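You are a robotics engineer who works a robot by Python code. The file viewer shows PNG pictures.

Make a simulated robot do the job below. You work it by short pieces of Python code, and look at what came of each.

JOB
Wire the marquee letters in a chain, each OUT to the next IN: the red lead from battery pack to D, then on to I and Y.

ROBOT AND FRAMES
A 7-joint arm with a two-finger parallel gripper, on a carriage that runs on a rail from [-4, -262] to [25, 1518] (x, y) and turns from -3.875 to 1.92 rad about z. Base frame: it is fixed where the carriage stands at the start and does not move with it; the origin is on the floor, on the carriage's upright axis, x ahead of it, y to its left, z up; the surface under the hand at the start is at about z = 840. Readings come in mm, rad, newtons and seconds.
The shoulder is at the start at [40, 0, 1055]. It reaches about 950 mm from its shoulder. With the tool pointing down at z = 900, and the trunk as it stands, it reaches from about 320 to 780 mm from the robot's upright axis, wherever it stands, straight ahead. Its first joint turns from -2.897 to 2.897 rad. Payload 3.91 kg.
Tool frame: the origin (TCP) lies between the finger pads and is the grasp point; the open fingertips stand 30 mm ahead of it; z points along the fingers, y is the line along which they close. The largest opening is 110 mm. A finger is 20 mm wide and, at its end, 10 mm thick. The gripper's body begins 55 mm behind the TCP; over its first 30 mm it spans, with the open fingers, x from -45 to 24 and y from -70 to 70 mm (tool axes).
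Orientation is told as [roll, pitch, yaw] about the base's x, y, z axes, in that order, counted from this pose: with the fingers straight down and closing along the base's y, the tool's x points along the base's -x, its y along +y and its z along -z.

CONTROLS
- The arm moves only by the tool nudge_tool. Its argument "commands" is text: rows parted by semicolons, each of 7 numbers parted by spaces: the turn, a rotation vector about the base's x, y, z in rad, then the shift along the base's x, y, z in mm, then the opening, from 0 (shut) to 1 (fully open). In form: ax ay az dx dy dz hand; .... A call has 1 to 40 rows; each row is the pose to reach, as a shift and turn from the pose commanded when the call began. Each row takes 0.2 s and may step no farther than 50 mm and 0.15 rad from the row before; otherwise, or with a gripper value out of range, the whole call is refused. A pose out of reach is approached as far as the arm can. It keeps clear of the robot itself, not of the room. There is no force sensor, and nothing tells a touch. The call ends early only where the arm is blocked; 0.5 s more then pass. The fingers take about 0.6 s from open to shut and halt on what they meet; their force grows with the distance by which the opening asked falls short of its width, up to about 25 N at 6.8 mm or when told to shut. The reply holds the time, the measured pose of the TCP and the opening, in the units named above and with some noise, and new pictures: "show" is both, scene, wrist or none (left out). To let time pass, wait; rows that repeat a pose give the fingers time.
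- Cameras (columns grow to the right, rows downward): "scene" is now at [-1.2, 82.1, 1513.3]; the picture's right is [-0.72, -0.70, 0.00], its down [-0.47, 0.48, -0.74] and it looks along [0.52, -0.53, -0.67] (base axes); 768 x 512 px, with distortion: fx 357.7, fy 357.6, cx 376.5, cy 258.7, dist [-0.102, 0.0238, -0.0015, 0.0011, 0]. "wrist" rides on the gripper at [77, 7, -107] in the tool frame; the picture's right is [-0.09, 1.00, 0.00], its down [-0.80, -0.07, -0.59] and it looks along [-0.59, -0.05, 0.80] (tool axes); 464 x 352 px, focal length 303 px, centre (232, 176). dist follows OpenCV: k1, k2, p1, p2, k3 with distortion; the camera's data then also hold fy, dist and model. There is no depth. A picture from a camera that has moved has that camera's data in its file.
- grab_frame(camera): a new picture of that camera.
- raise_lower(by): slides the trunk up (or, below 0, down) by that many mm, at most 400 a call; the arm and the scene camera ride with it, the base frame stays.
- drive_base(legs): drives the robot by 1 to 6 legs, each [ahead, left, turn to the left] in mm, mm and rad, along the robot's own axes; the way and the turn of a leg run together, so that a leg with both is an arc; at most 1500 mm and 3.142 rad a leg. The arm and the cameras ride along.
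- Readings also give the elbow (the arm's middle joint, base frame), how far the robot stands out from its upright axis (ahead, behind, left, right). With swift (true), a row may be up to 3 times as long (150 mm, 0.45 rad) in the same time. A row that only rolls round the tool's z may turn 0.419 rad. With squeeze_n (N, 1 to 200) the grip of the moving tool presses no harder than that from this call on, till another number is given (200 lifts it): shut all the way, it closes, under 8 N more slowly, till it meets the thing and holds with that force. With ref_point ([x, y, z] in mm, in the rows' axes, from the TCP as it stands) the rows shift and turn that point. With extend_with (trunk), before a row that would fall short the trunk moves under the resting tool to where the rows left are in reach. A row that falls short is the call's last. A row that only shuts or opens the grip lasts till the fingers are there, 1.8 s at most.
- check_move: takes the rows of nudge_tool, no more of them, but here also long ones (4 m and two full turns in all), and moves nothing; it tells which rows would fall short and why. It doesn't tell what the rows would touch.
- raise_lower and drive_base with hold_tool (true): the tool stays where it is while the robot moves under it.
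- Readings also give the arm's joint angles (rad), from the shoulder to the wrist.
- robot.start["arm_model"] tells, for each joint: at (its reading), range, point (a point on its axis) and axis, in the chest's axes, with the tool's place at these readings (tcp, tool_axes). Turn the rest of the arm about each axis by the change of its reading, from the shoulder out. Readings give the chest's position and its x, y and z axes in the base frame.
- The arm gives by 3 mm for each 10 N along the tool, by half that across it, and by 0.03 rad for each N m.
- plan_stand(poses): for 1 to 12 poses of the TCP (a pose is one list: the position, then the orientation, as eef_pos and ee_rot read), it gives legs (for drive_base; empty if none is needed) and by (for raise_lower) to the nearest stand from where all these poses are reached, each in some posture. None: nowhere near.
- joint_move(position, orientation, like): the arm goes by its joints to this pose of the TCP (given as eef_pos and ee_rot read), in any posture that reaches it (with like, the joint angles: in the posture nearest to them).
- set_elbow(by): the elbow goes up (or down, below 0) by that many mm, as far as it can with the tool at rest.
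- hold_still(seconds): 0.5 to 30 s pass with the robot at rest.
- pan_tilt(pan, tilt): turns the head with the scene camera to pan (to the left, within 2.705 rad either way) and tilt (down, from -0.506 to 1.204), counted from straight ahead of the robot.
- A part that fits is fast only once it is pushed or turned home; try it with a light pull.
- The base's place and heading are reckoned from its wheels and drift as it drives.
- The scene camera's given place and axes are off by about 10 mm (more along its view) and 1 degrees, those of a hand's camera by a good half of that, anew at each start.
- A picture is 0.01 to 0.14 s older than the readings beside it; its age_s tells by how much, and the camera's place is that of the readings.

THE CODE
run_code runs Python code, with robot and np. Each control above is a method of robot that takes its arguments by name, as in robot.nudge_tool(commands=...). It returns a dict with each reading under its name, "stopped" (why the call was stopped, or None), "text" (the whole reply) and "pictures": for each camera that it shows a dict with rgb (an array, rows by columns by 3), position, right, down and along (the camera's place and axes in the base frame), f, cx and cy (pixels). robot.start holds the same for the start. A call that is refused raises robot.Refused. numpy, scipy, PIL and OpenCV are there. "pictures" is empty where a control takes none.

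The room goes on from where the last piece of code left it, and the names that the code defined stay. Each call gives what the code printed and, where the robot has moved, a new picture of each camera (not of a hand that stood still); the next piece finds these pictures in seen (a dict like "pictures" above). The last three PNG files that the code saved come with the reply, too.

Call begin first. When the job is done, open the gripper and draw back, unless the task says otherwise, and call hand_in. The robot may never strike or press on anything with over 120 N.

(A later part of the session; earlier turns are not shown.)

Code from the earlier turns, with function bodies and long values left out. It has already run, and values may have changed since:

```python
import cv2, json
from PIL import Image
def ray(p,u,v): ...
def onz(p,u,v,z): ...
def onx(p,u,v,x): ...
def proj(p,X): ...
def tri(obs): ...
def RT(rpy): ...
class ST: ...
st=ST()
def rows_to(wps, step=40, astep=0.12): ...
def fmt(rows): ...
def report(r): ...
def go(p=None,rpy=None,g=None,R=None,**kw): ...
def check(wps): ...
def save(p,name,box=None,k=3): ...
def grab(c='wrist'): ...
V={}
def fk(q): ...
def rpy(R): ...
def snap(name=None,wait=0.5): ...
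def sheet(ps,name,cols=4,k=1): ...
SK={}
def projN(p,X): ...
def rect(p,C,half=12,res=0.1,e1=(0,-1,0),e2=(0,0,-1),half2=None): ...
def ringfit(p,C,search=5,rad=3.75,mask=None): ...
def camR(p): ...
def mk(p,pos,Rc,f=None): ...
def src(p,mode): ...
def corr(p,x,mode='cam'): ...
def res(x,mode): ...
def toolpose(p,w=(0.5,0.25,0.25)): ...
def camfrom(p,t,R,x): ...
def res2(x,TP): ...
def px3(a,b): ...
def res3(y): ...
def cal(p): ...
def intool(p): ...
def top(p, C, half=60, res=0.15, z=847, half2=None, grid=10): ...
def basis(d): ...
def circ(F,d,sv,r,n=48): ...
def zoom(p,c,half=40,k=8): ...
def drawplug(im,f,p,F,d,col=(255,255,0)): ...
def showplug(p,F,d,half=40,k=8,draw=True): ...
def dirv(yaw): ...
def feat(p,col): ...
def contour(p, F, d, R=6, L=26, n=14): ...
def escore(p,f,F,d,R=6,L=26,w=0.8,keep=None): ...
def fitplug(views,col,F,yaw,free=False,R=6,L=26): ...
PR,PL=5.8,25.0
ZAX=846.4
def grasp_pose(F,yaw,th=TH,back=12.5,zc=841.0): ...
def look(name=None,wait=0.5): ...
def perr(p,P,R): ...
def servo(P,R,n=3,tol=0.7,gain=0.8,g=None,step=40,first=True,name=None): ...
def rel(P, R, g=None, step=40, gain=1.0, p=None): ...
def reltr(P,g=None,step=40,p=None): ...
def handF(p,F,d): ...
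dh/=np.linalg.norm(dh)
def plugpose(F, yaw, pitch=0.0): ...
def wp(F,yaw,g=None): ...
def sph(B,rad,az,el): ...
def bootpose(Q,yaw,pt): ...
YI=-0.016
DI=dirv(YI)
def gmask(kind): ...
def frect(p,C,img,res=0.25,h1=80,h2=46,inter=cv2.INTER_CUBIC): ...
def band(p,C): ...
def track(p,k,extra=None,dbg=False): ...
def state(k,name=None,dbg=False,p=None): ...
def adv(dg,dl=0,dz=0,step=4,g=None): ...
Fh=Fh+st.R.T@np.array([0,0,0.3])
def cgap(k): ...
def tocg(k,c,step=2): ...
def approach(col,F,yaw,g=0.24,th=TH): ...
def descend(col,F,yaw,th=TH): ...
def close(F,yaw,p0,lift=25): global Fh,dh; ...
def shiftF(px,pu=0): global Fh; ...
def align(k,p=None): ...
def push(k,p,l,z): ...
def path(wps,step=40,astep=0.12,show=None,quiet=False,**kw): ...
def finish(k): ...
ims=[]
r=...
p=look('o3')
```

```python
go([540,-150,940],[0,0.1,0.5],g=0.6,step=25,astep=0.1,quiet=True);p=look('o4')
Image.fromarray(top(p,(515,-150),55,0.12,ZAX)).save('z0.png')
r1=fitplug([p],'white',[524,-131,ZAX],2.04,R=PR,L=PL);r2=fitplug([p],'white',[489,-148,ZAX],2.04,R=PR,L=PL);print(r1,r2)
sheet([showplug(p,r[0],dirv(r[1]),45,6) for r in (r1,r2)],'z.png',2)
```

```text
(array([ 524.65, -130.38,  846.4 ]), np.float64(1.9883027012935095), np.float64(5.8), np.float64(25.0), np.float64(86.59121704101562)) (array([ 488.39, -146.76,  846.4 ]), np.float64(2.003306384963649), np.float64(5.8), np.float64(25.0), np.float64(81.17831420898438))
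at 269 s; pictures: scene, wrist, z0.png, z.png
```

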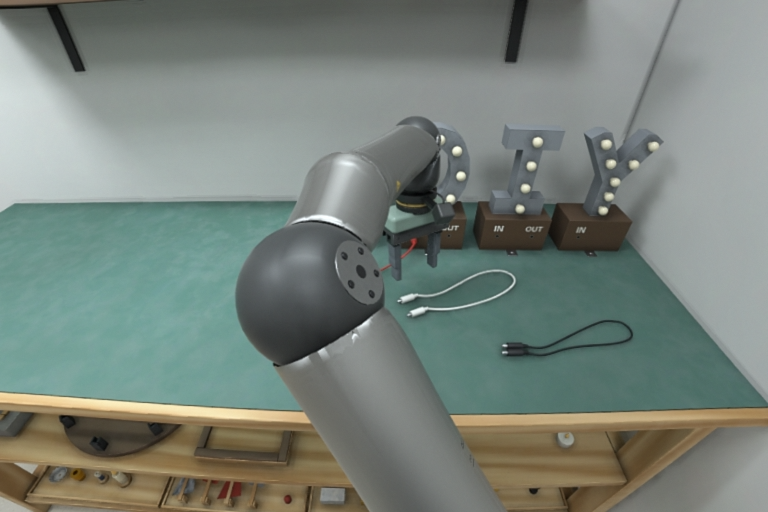

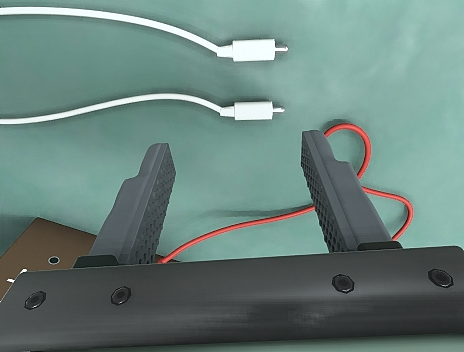

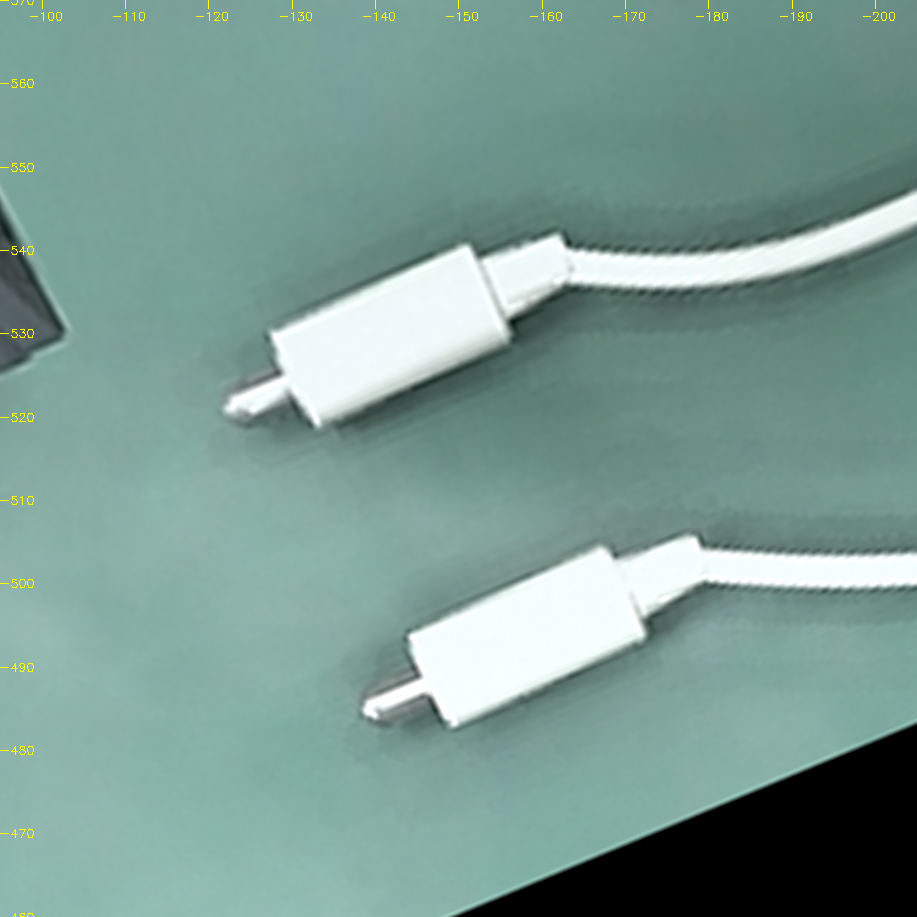

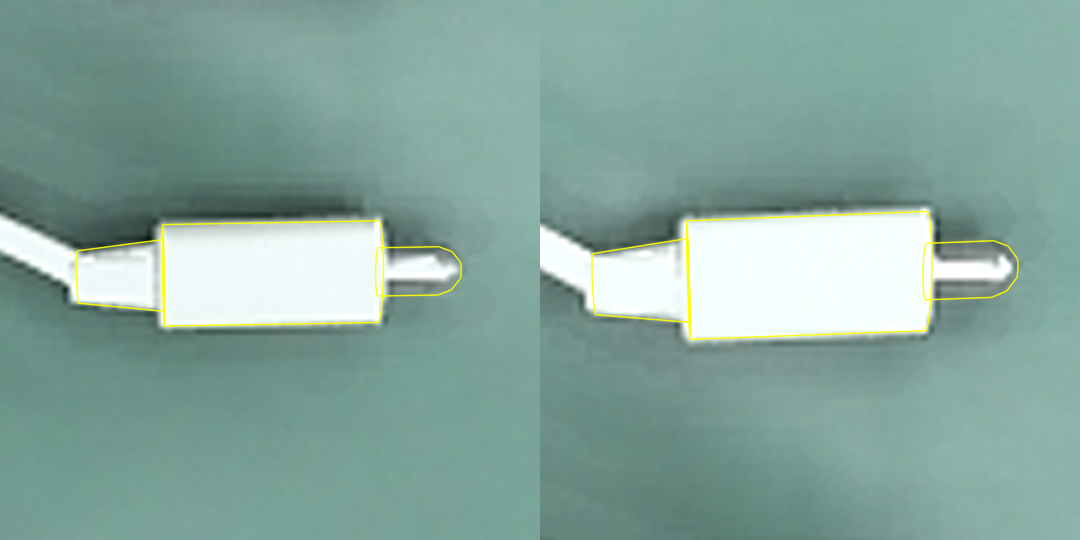

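```python
F,yw=r1[0],r1[1]
G,GR=grasp_pose(F,yw);check([(G+[0,0,45],GR,None),(G,GR,None)])
F,yw,p=approach('white',F,yw)
F,yw,p=descend('white',F,yw)
Image.fromarray(showplug(p,F,dirv(yw),60,7)).save('z.png');print(p['q'])
```

```text
every row is in reach
hover fit [ 523.42 -128.56  846.4 ] 1.9937094015812007 49.17404556274414 delta [-1.23  1.83  0.  ] 0.005406700287691191
(array([-0.22,  1.72,  0.99]), array([-0.01,  0.  ,  0.01]))
  err [-0.7  -0.46 -1.15] [-6.92  4.29  5.17]
  err [-0.65  0.48  0.31] [-7.78  3.52  5.14]
low fit [ 524.38 -129.7   846.4 ] 1.9911466330422969 43.33061218261719
[-0.55  0.58 -0.78  1.64  0.78  1.44 -2.44]
at 277 s; pictures: scene, wrist, z.png
```

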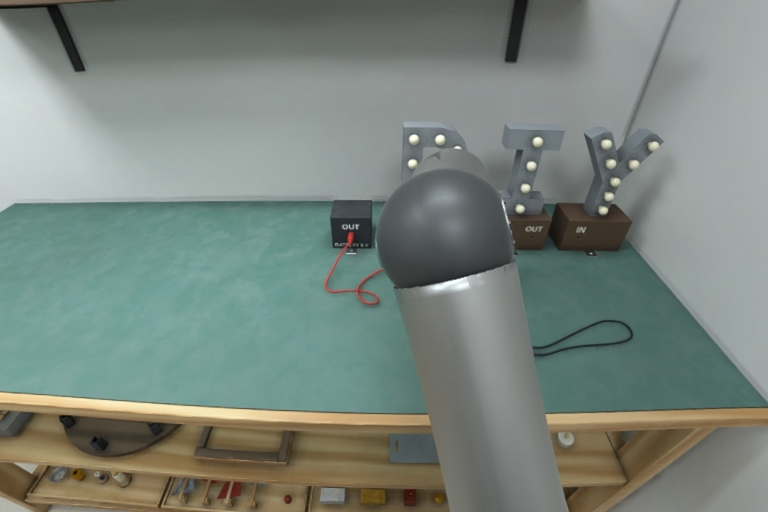

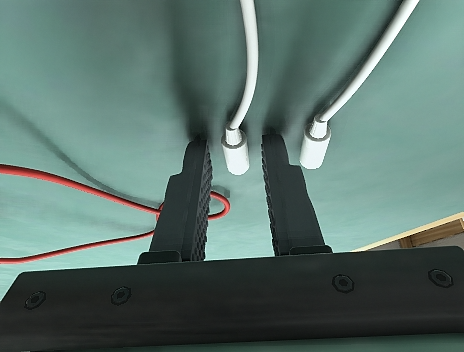

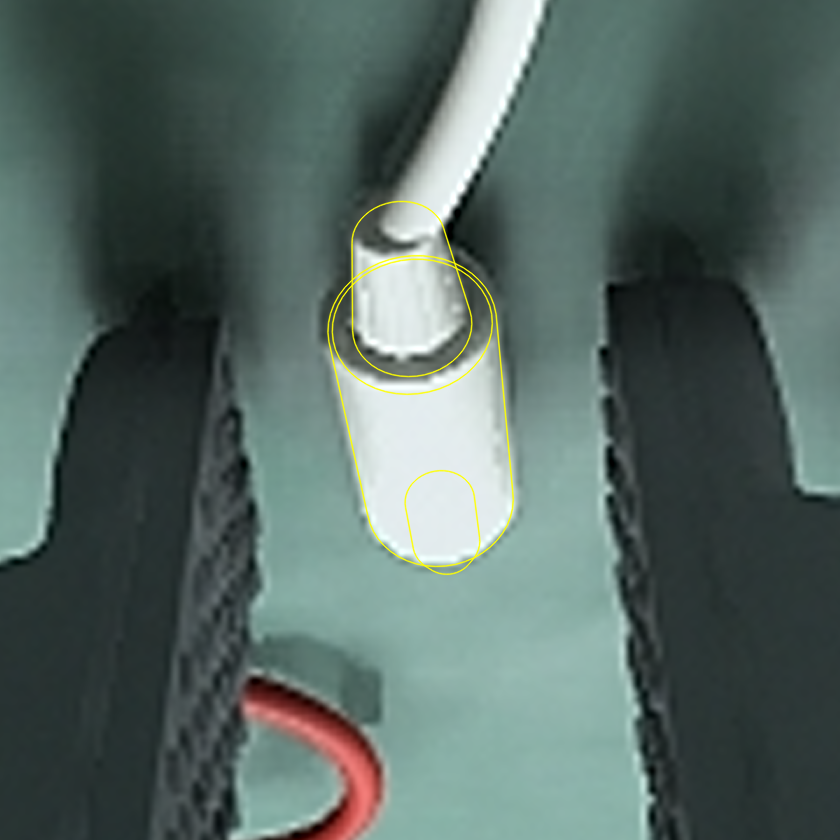

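```python
close(F,yw,p)
```

```text
width 11.0 11.0 moved [-0.    0.11  0.14]
[-10.95   0.28  34.05] [-0.9   0.    0.44]
at 280 s; pictures: scene, wrist, z.png
```

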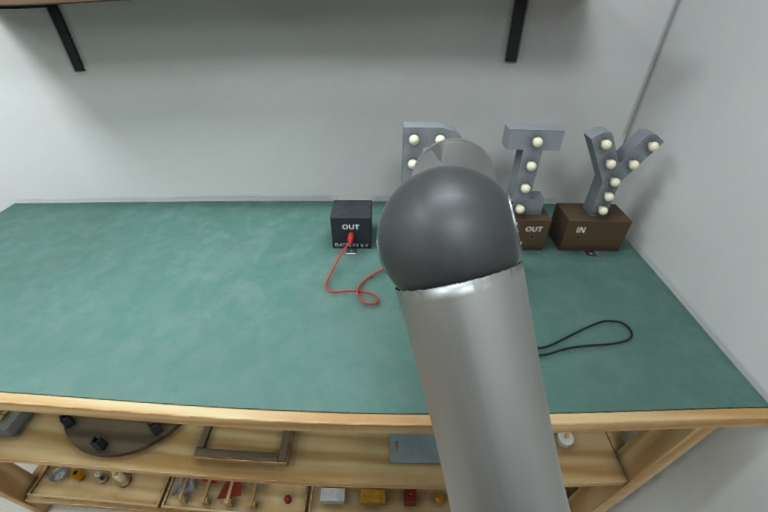

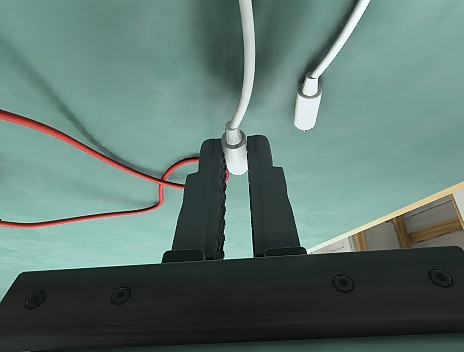

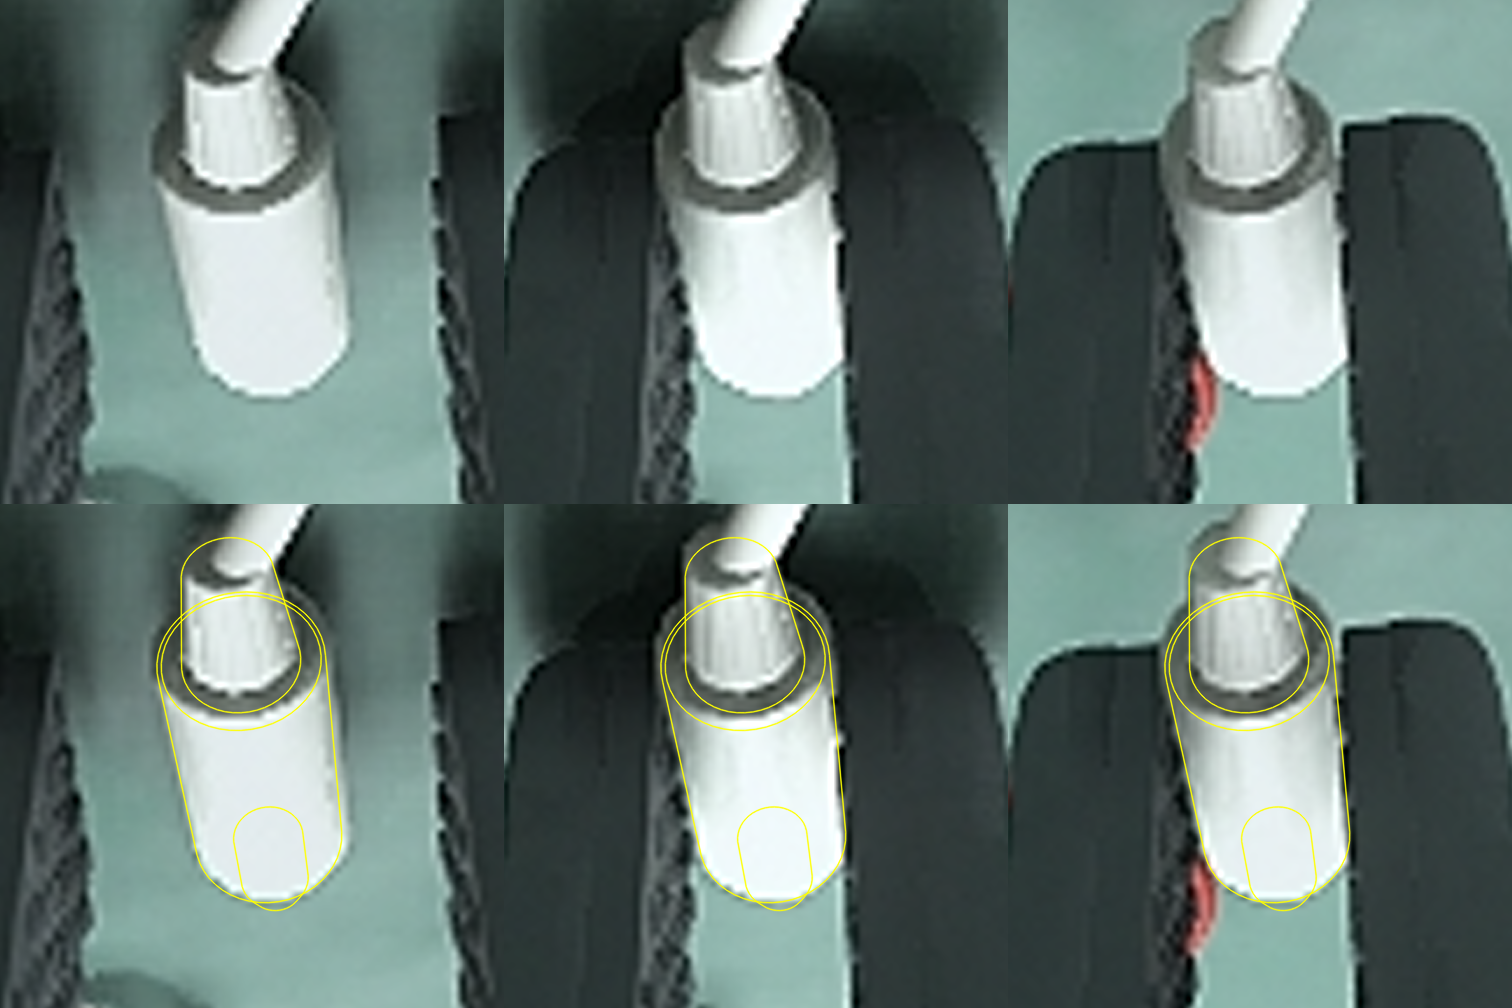

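```python
shiftF(-1.1)
path([wp([560,-150,900],1.4),wp([610,-200,900],0.6),wp([635,-240,892],0.0),wp(SK['Do']-40*DI,YI)],step=18,astep=0.08)
p,gap,l,z=state('Do',dbg=True);print(ringfit(p,SK['Do'],3)[1:],SK['Do'])
sheet([showplug(intool(q),Fh,dh,36,7,dr) for dr in (True,) for q in (V['lift'],p)],'z.png',2)
```

```text
t 286.3 pos [631.2, -243.2, 906.1] rot [0.001, -0.46, -0.016] w 11.0 stopped None | cmd [ 631.4  -242.72  905.95] | q [-0.843, 0.714, -1.283, 1.705, 1.028, 0.913, -0.726]
gap 40.42  tip lat -0.24 up 0.18 | trk [ 0.16 -0.04] 0.97 | yaw 2 pitch -1 | cmdgap 40.00 w 11.0
(0.8202764987945557, array([ 695.78, -243.55,  879.87])) [ 695.78 -243.75  879.97]
at 287 s; pictures: scene, wrist, trk.png, z.png
```

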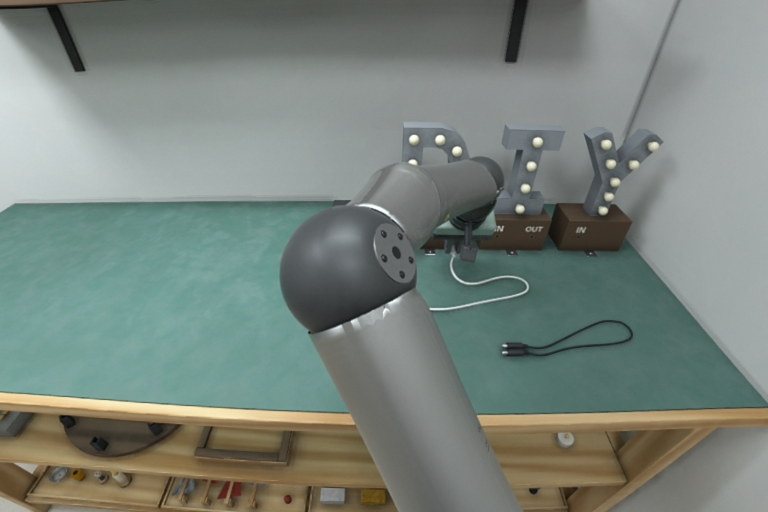

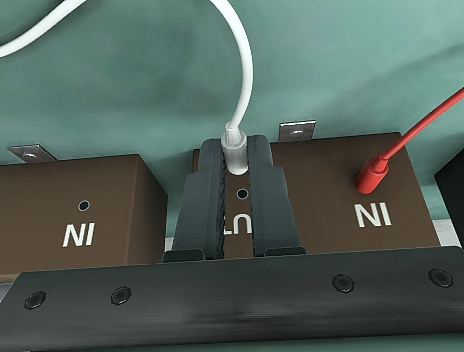

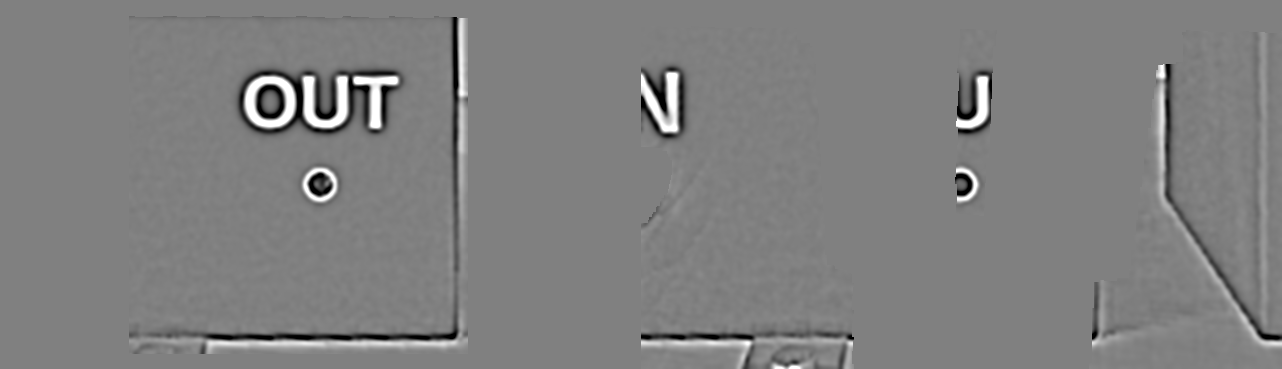

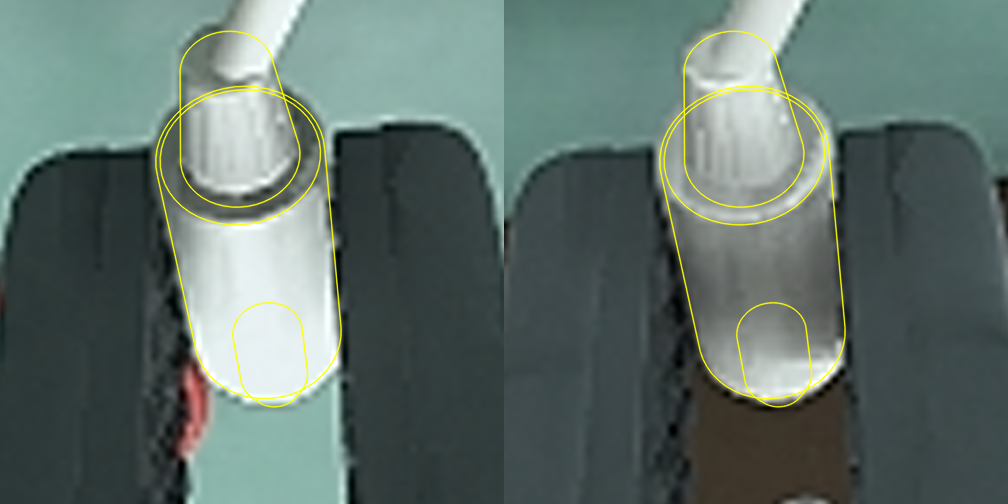

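```python
_gm=gmask
def gmask(kind):
    m=_gm(kind)
    if kind!='open': cv2.fillPoly(m,[np.array([(222,130),(246,130),(266,70),(215,70)])],0)
    return m
p,gap,l,z=align('Do',p)
```

```text
gap 40.42  tip lat -0.24 up 0.18 | trk [ 0.16 -0.04] 0.97 | yaw 2 pitch -1 | cmdgap 40.00 w 11.0
gap 25.93  tip lat -0.04 up 1.32 | trk [-0.25  0.15] 0.96 | yaw 2 pitch -1 | cmdgap 25.58 w 11.0
   ring [ 0.  -0.2  0.1]
gap 15.17  tip lat -0.73 up 0.02 | trk [-0.37  0.65] 0.92 | yaw 1 pitch -0 | cmdgap 14.15 w 11.0
gap 14.29  tip lat -0.75 up 0.06 | trk [0.21 0.07] 0.93 | yaw 2 pitch -0 | cmdgap 12.65 w 11.0
gap 12.53  tip lat 0.32 up 0.17 | trk [0.11 0.35] 0.92 | yaw 1 pitch -1 | cmdgap 11.15 w 11.0
at 292 s; pictures: scene, wrist, z.png
```

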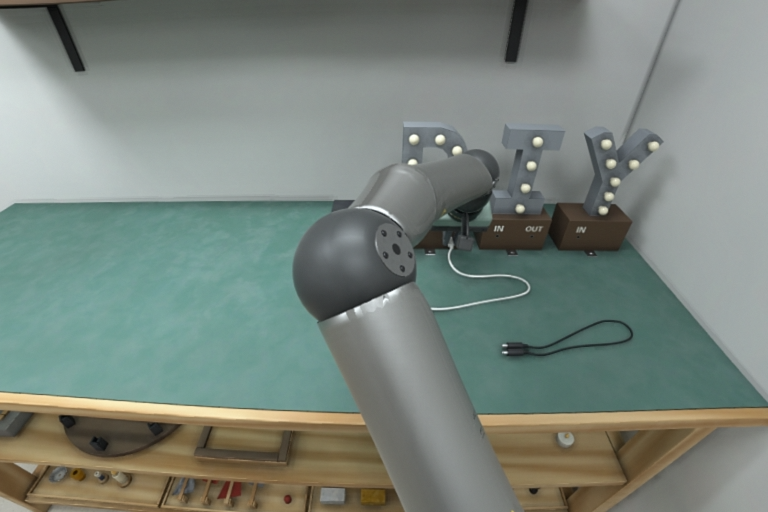

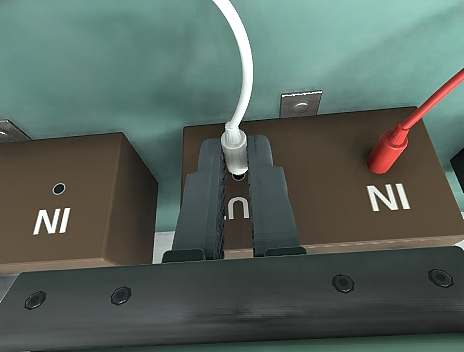

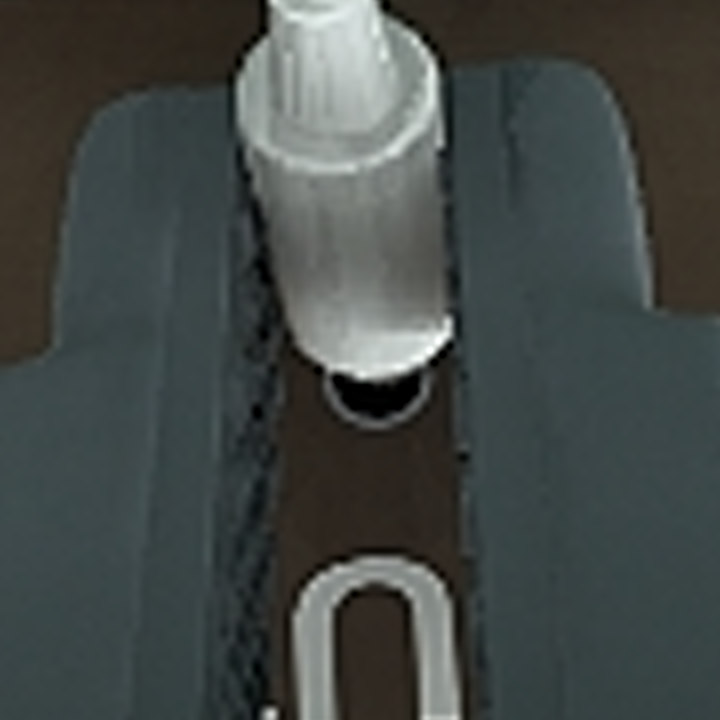

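```python
def push(k,p,l,z):
    ps=[p]
    for c in [8,5.3,2.3,-0.7,-3,-5,-6.8]:
        corr_=0.4 if c>4 else 0
        adv(cgap(k)-c,-l*corr_,-z*corr_,step=1.5);p,gap,l,z=state(k);ps.append(p)
        if gap>6.8 and gap-c>4.2: print('NOT ENTERING');break
        if gap-c>7.0: break
    sheet([zoom(q,(236,168),48,4)[0] for q in ps],'z.png',4)
    return p,gap
p,gap=push('Do',p,l,z)
```

```text
gap 9.59  tip lat -0.17 up 0.04 | trk [-0.71 -0.27] 0.93 | yaw -2 pitch -0 | cmdgap 8.00 w 11.0
gap 7.16  tip lat -0.30 up -0.46 | trk [-0.48  0.43] 0.89 | yaw 1 pitch -3 | cmdgap 5.30 w 11.0
gap 5.57  tip lat -0.24 up -0.01 | trk [-0.05 -0.22] 0.90 | yaw 2 pitch -8 | cmdgap 2.30 w 11.0
gap 3.68  tip lat -0.30 up -0.44 | trk [0.08 0.27] 0.87 | yaw 2 pitch -10 | cmdgap -0.70 w 11.0
gap 1.12  tip lat -0.25 up -0.25 | trk [-0.48  0.32] 0.88 | yaw -0 pitch -11 | cmdgap -3.00 w 11.0
gap -0.08  tip lat -0.22 up -0.14 | trk [0.78 0.29] 0.88 | yaw 1 pitch -9 | cmdgap -5.00 w 11.0
gap -0.28  tip lat -0.22 up -0.26 | trk [ 0.12 -0.3 ] 0.88 | yaw -3 pitch -15 | cmdgap -6.80 w 11.0
at 300 s; pictures: scene, wrist, z.png
```

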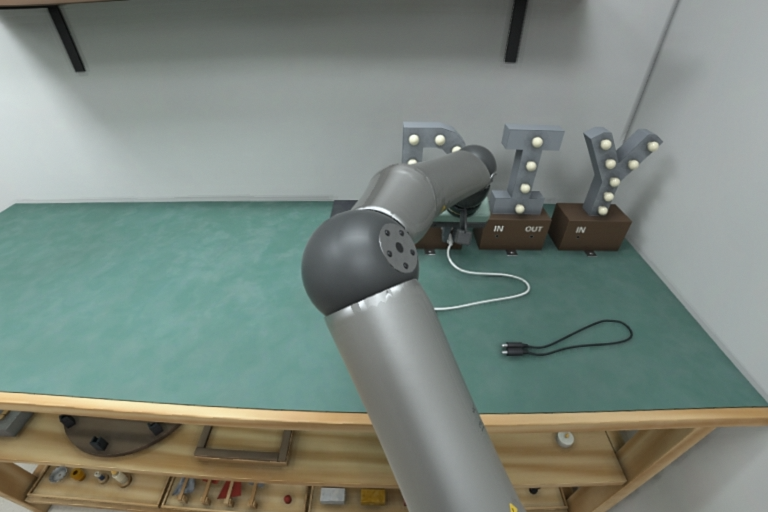

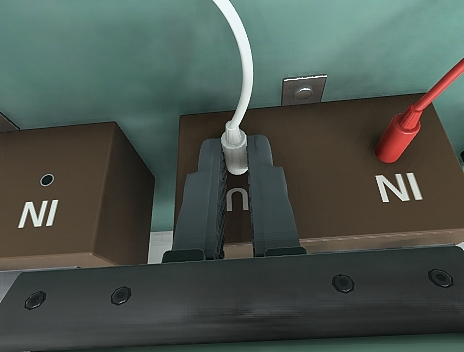

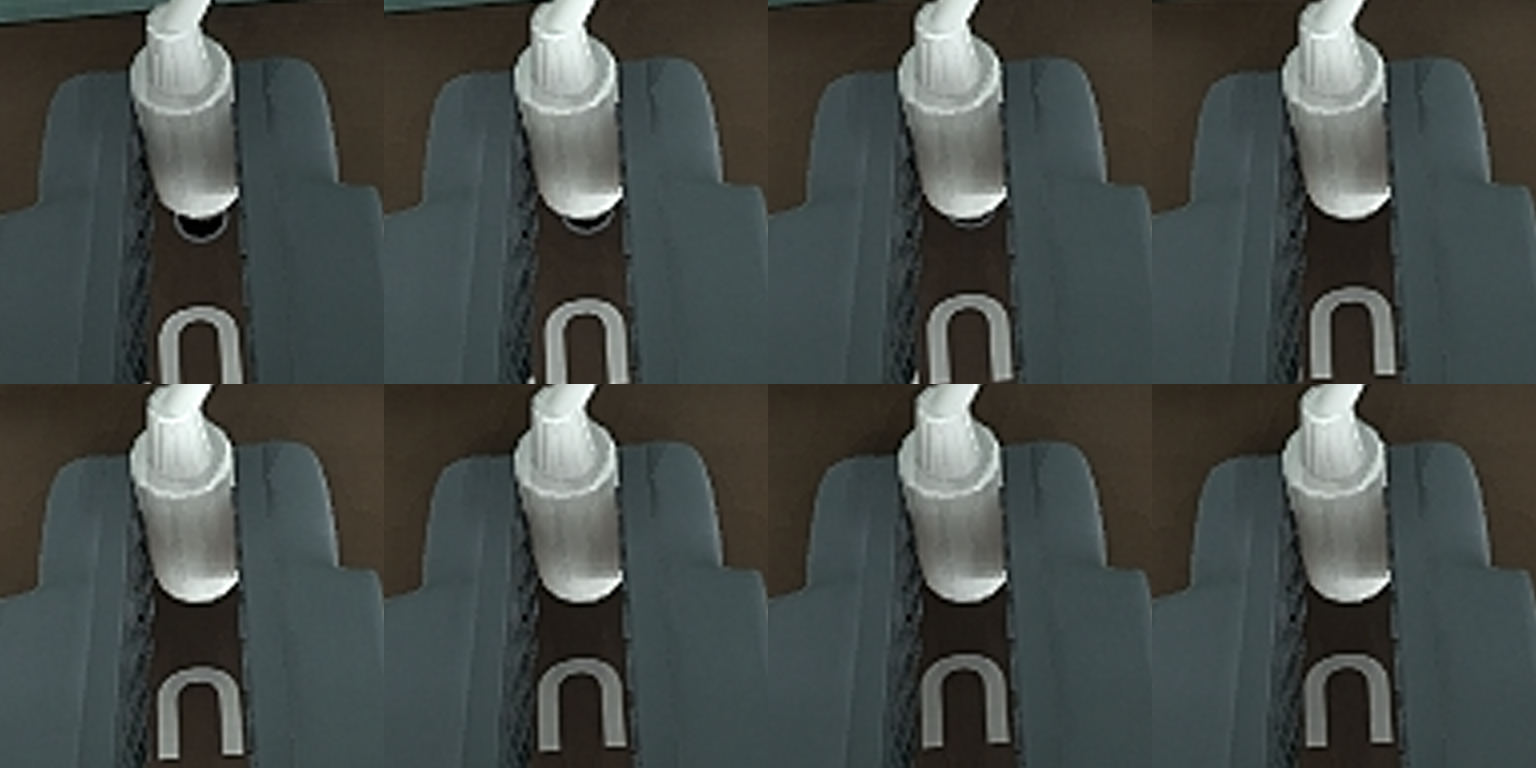

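```python
finish('Do')
go([520,-170,945],[0,0.1,0.5],g=0.6,step=25,astep=0.1,quiet=True);p=look('o5')
Image.fromarray(top(p,(495,-160),55,0.14,ZAX)).save('z0.png')
```

```text
gap 0.35  tip lat -0.12 up 0.24 | trk [ 0.05 -0.04] 0.89 | yaw -3 pitch 6 | cmdgap 1.20 w 10.9
gap -0.22  tip lat -0.19 up -0.20 | trk [ 0.24 -0.19] 0.87 | yaw -3 pitch -13 | cmdgap -6.00 w 10.9
gap -0.38  tip lat -0.22 up -0.29 | trk [ 0.31 -0.05] 0.86 | yaw -2 pitch 5 | cmdgap -1.00 w 11.0
t 308.3 pos [620.3, -240.6, 970.0] rot [-0.001, -0.466, -0.016] w 65.7 stopped None | cmd [ 620.42 -241.3   969.58] | q [-0.913, 0.66, -1.396, 1.641, 0.932, 1.019, -0.642]
at 311 s; pictures: scene, wrist, z.png, z0.png
```

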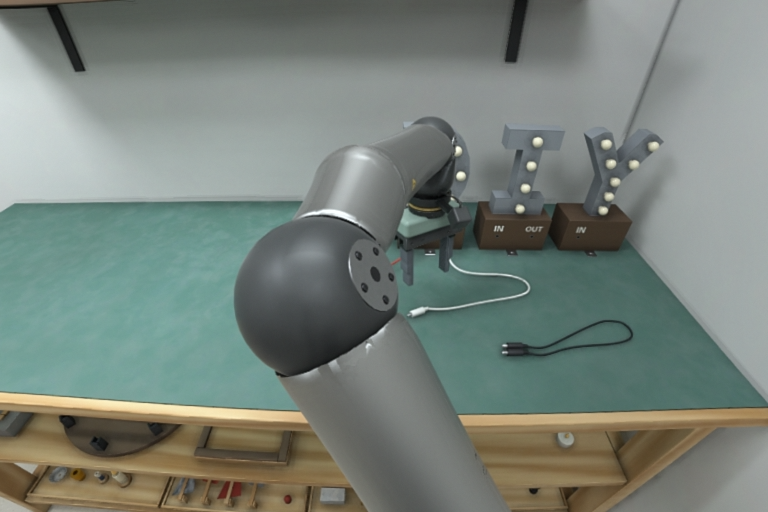

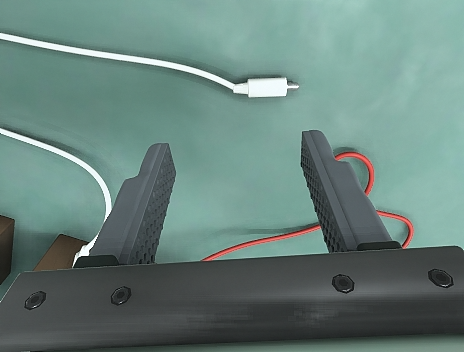

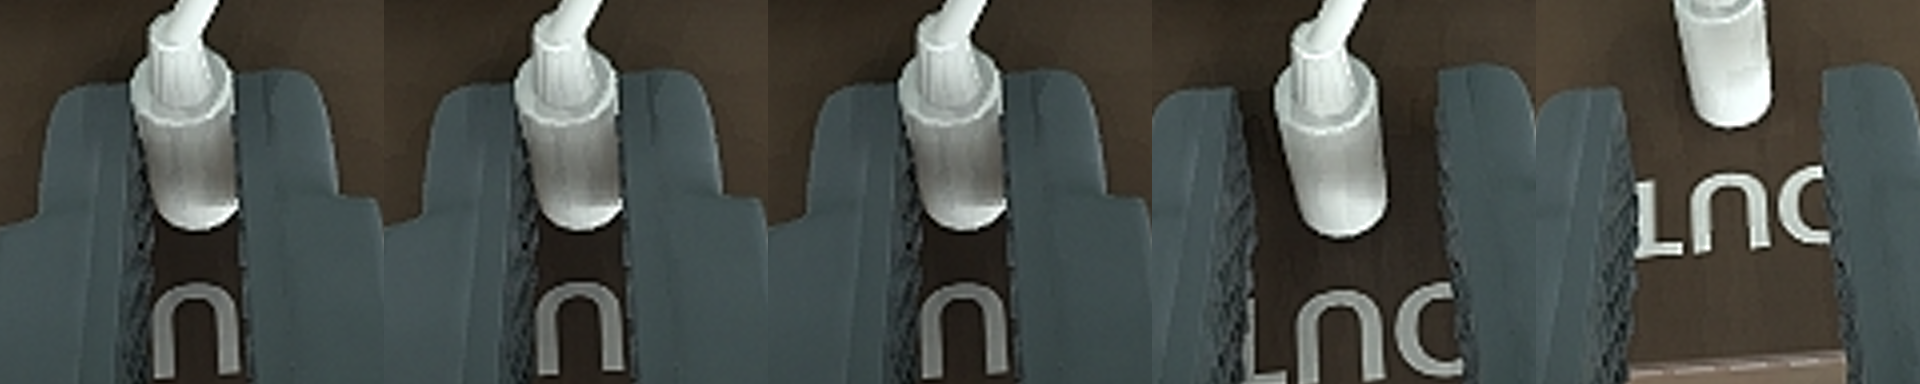

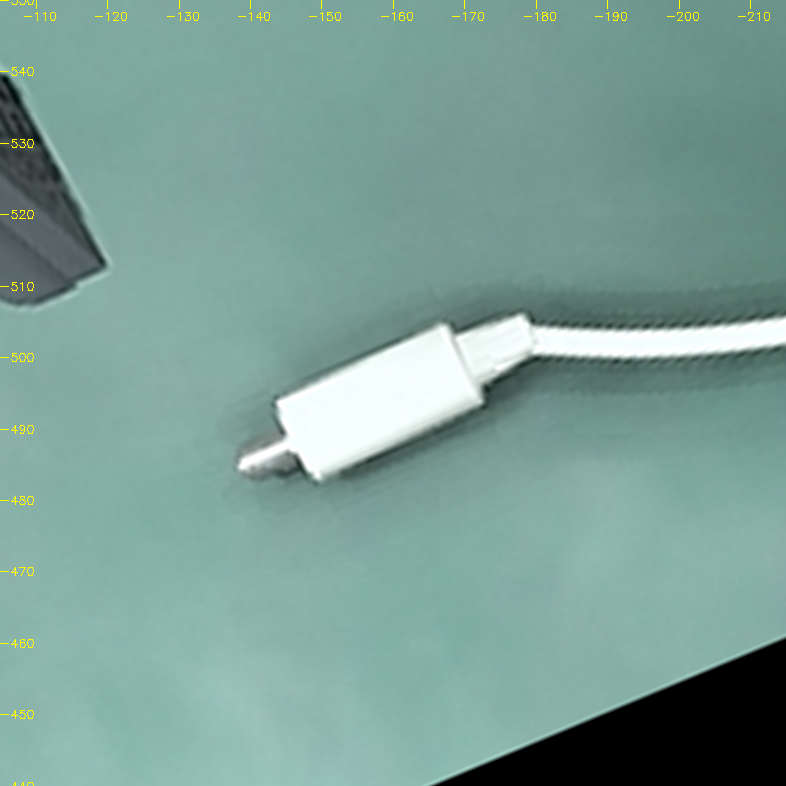

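```python
F0,yw0,_,_,sc=fitplug([p],'white',r2[0],r2[1],R=PR,L=PL);print(F0,yw0,sc)
F,yw,p=approach('white',F0,yw0)
F,yw,p=descend('white',(F+F0)/2,(yw+yw0)/2)
close(F,yw,p)
```

```text
[ 488.68 -146.66  846.4 ] 1.994948589279017 84.98574829101562
hover fit [ 487.95 -146.78  846.4 ] 2.0039363041966345 58.141258239746094 delta [-0.73 -0.12  0.  ] 0.008987714917617406
(array([-0.21, -0.58, -0.94]), array([-0., -0.,  0.]))
  err [ 0.31 -1.1  -0.09] [-0.22 -2.08  4.47]
  err [0.94 0.6  0.17] [ 0.09 -2.13  4.3 ]
low fit [ 488.23 -147.07  846.4 ] 1.9967890685907557 52.97614669799805
width 11.0 10.9 moved [0.14 0.02 0.15]
[-11.61  -0.83  34.39] [-0.9   0.    0.44]
at 323 s; pictures: scene, wrist, z.png
```

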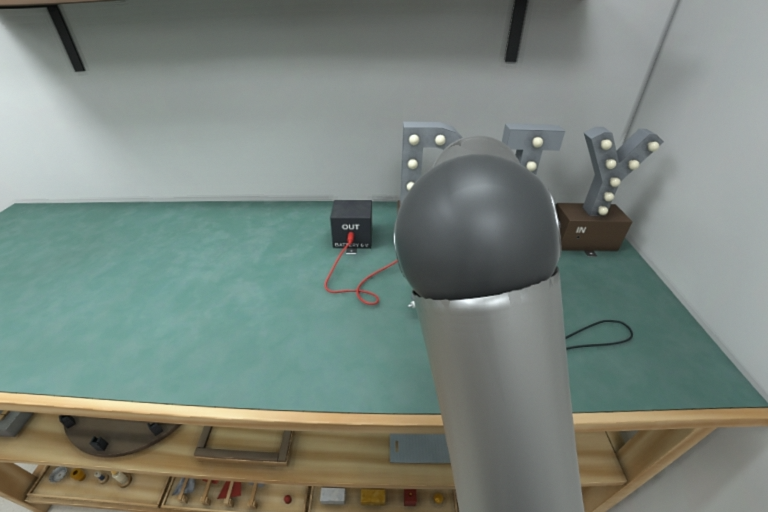

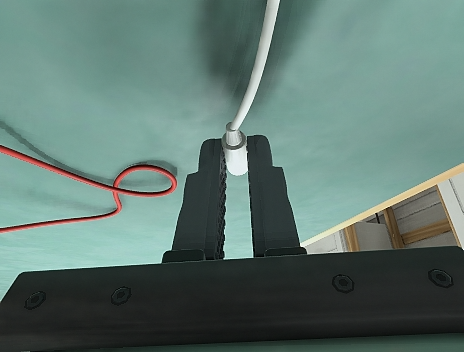

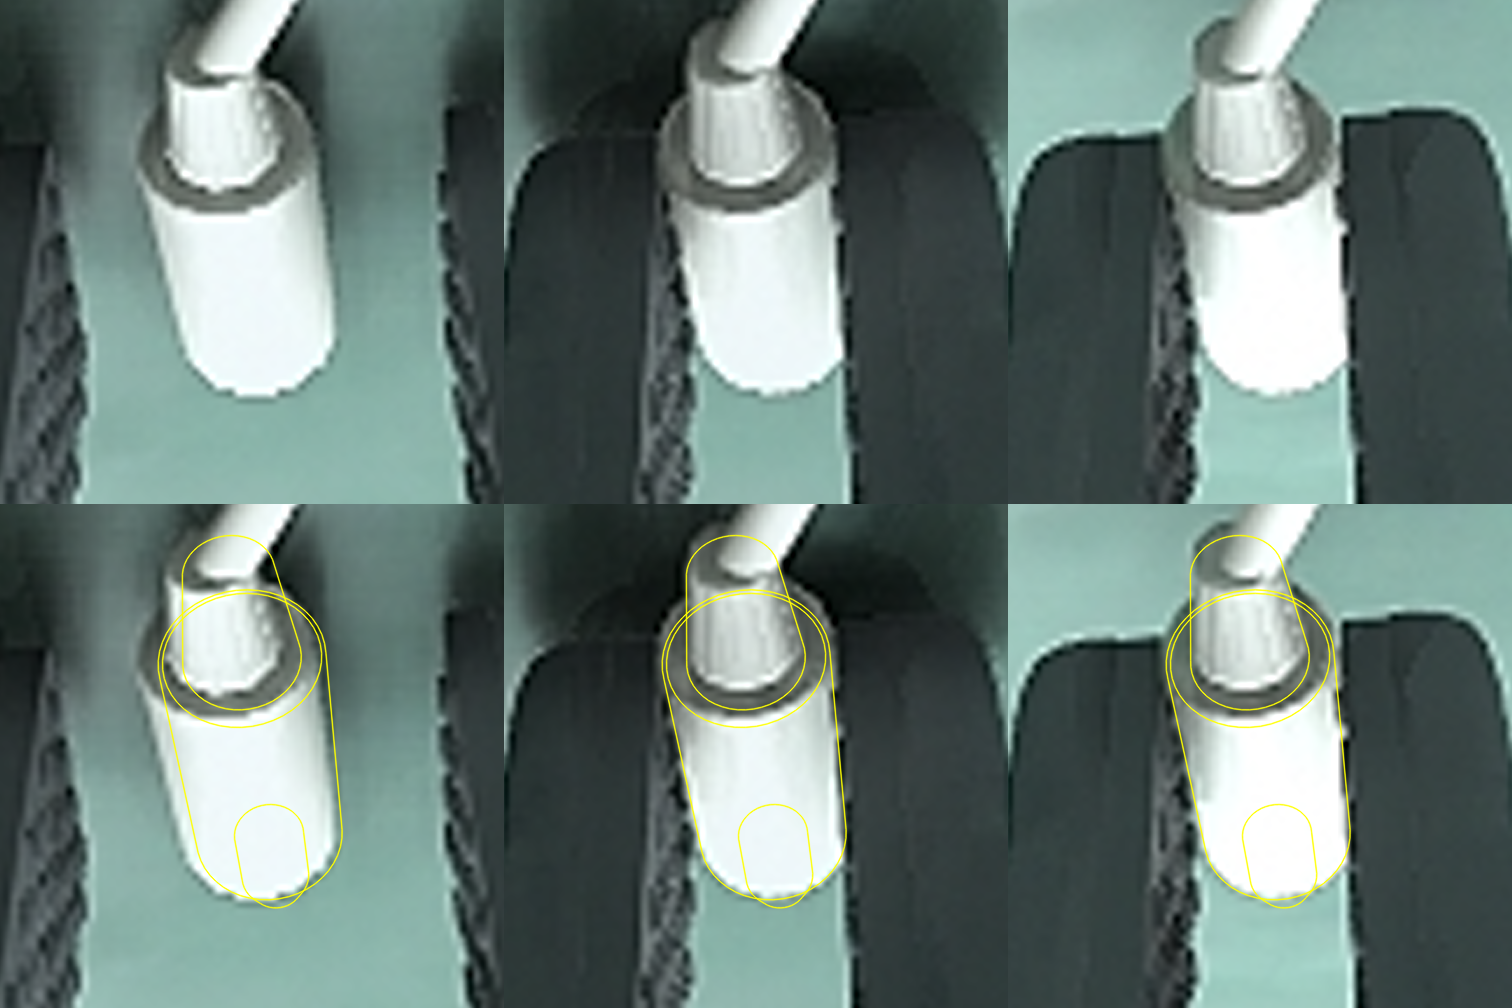

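```python
shiftF(-1.0)
path([wp([530,-165,910],1.3),wp([585,-240,920],0.5),wp([620,-340,905],0.0),wp(SK['Ii']-40*DI,YI)],step=18,astep=0.08)
p,gap,l,z=state('Ii',dbg=True);print(ringfit(p,SK['Ii'],3)[1:],SK['Ii'])
sheet([showplug(intool(q),Fh,dh,36,7,dr) for dr in (True,) for q in (V['lift'],p)],'z.png',2)
```

```text
t 329.2 pos [629.1, -353.1, 907.0] rot [0.002, -0.454, -0.021] w 11.0 stopped None | cmd [ 628.67 -352.81  906.21] | q [-0.574, 0.695, -1.208, 1.656, 1.047, 0.963, -0.911]
gap 40.05  tip lat -1.03 up 1.54 | trk [-0.23 -0.21] 0.93 | yaw -5 pitch -1 | cmdgap 40.00 w 11.0
(0.8255699276924133, array([ 693.73, -353.96,  879.83])) [ 693.73 -353.86  880.13]
at 330 s; pictures: scene, wrist, trk.png, z.png
```

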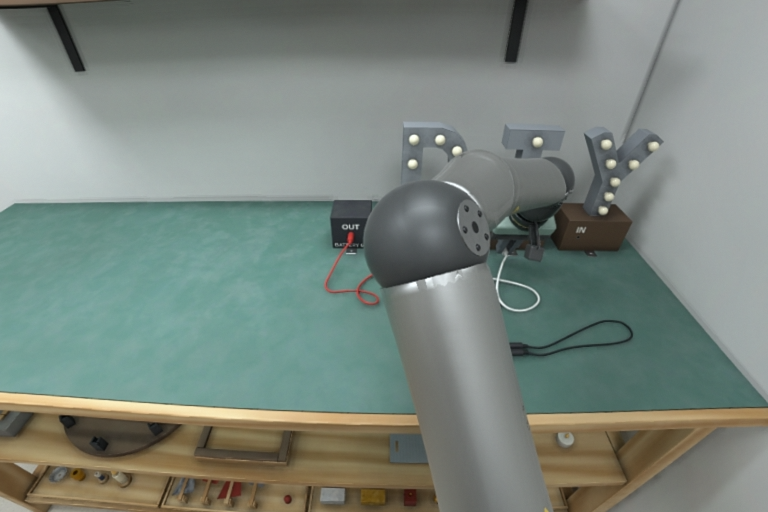

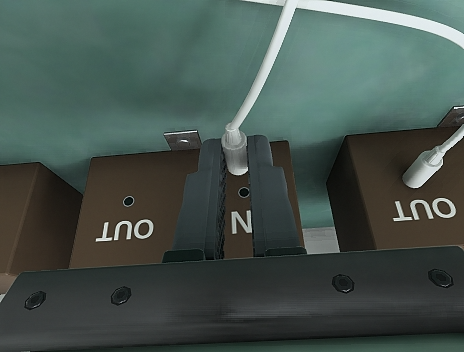

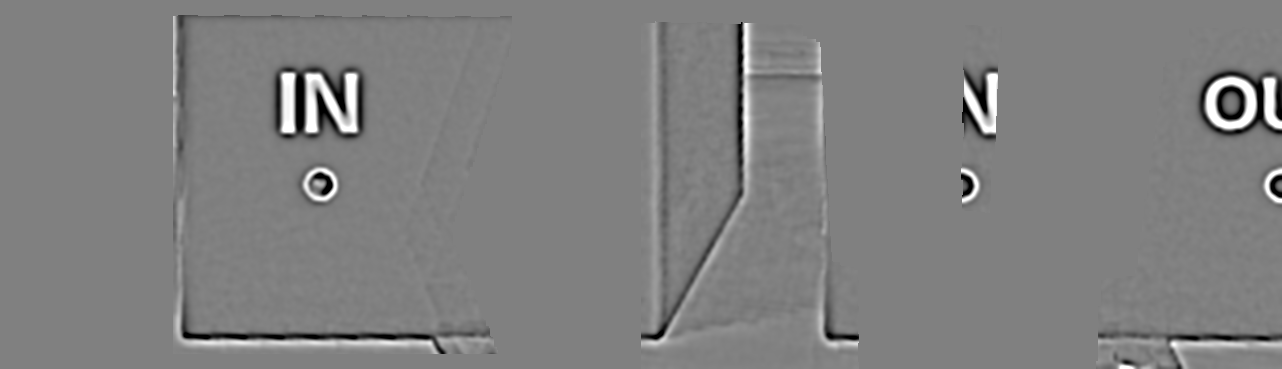

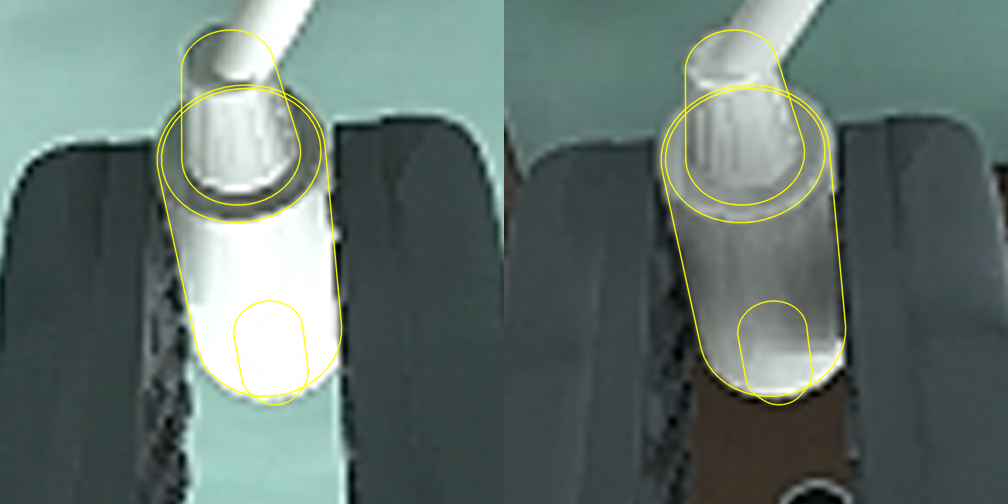

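```python
p,gap,l,z=align('Ii',p)
if abs(l)<0.6 and abs(z)<0.6 and gap<13.5: p,gap=push('Ii',p,l,z)
```

```text
gap 40.05  tip lat -1.03 up 1.54 | trk [-0.23 -0.21] 0.93 | yaw -5 pitch -1 | cmdgap 40.00 w 11.0
gap 26.73  tip lat 0.59 up -1.10 | trk [-0.47 -0.42] 0.87 | yaw -4 pitch -1 | cmdgap 25.95 w 11.0
   ring [ 0.  -0.3 -0.5]
gap 15.04  tip lat 0.73 up 0.53 | trk [ 0.04 -0.32] 0.86 | yaw -4 pitch -1 | cmdgap 13.72 w 11.0
gap 13.96  tip lat 0.16 up -0.09 | trk [-0.34 -1.16] 0.87 | yaw -5 pitch -1 | cmdgap 12.22 w 11.0
gap 11.93  tip lat 0.15 up -0.25 | trk [-0.17 -0.42] 0.85 | yaw -5 pitch -1 | cmdgap 10.72 w 11.0
gap 10.01  tip lat -0.15 up 0.78 | trk [-0.49  0.11] 0.85 | yaw -3 pitch -0 | cmdgap 8.00 w 11.0
gap 8.19  tip lat -0.33 up 0.35 | trk [-0.62 -0.01] 0.83 | yaw 0 pitch -4 | cmdgap 5.30 w 11.0
gap 5.39  tip lat -0.23 up 0.09 | trk [-0.5   0.04] 0.80 | yaw -4 pitch -7 | cmdgap 2.30 w 11.0
gap 4.88  tip lat -0.19 up 0.59 | trk [0.44 0.43] 0.82 | yaw -2 pitch -11 | cmdgap -0.70 w 11.0
gap 1.48  tip lat -0.20 up 0.30 | trk [0.06 0.22] 0.80 | yaw -1 pitch -9 | cmdgap -3.00 w 11.0
gap 0.09  tip lat -0.21 up 0.08 | trk [-0.87 -0.51] 0.78 | yaw -2 pitch -9 | cmdgap -5.00 w 11.0
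gap 0.18  tip lat -0.15 up 0.11 | trk [-0.11 -0.26] 0.79 | yaw -2 pitch -18 | cmdgap -6.80 w 11.0
at 343 s; pictures: scene, wrist, z.png
```

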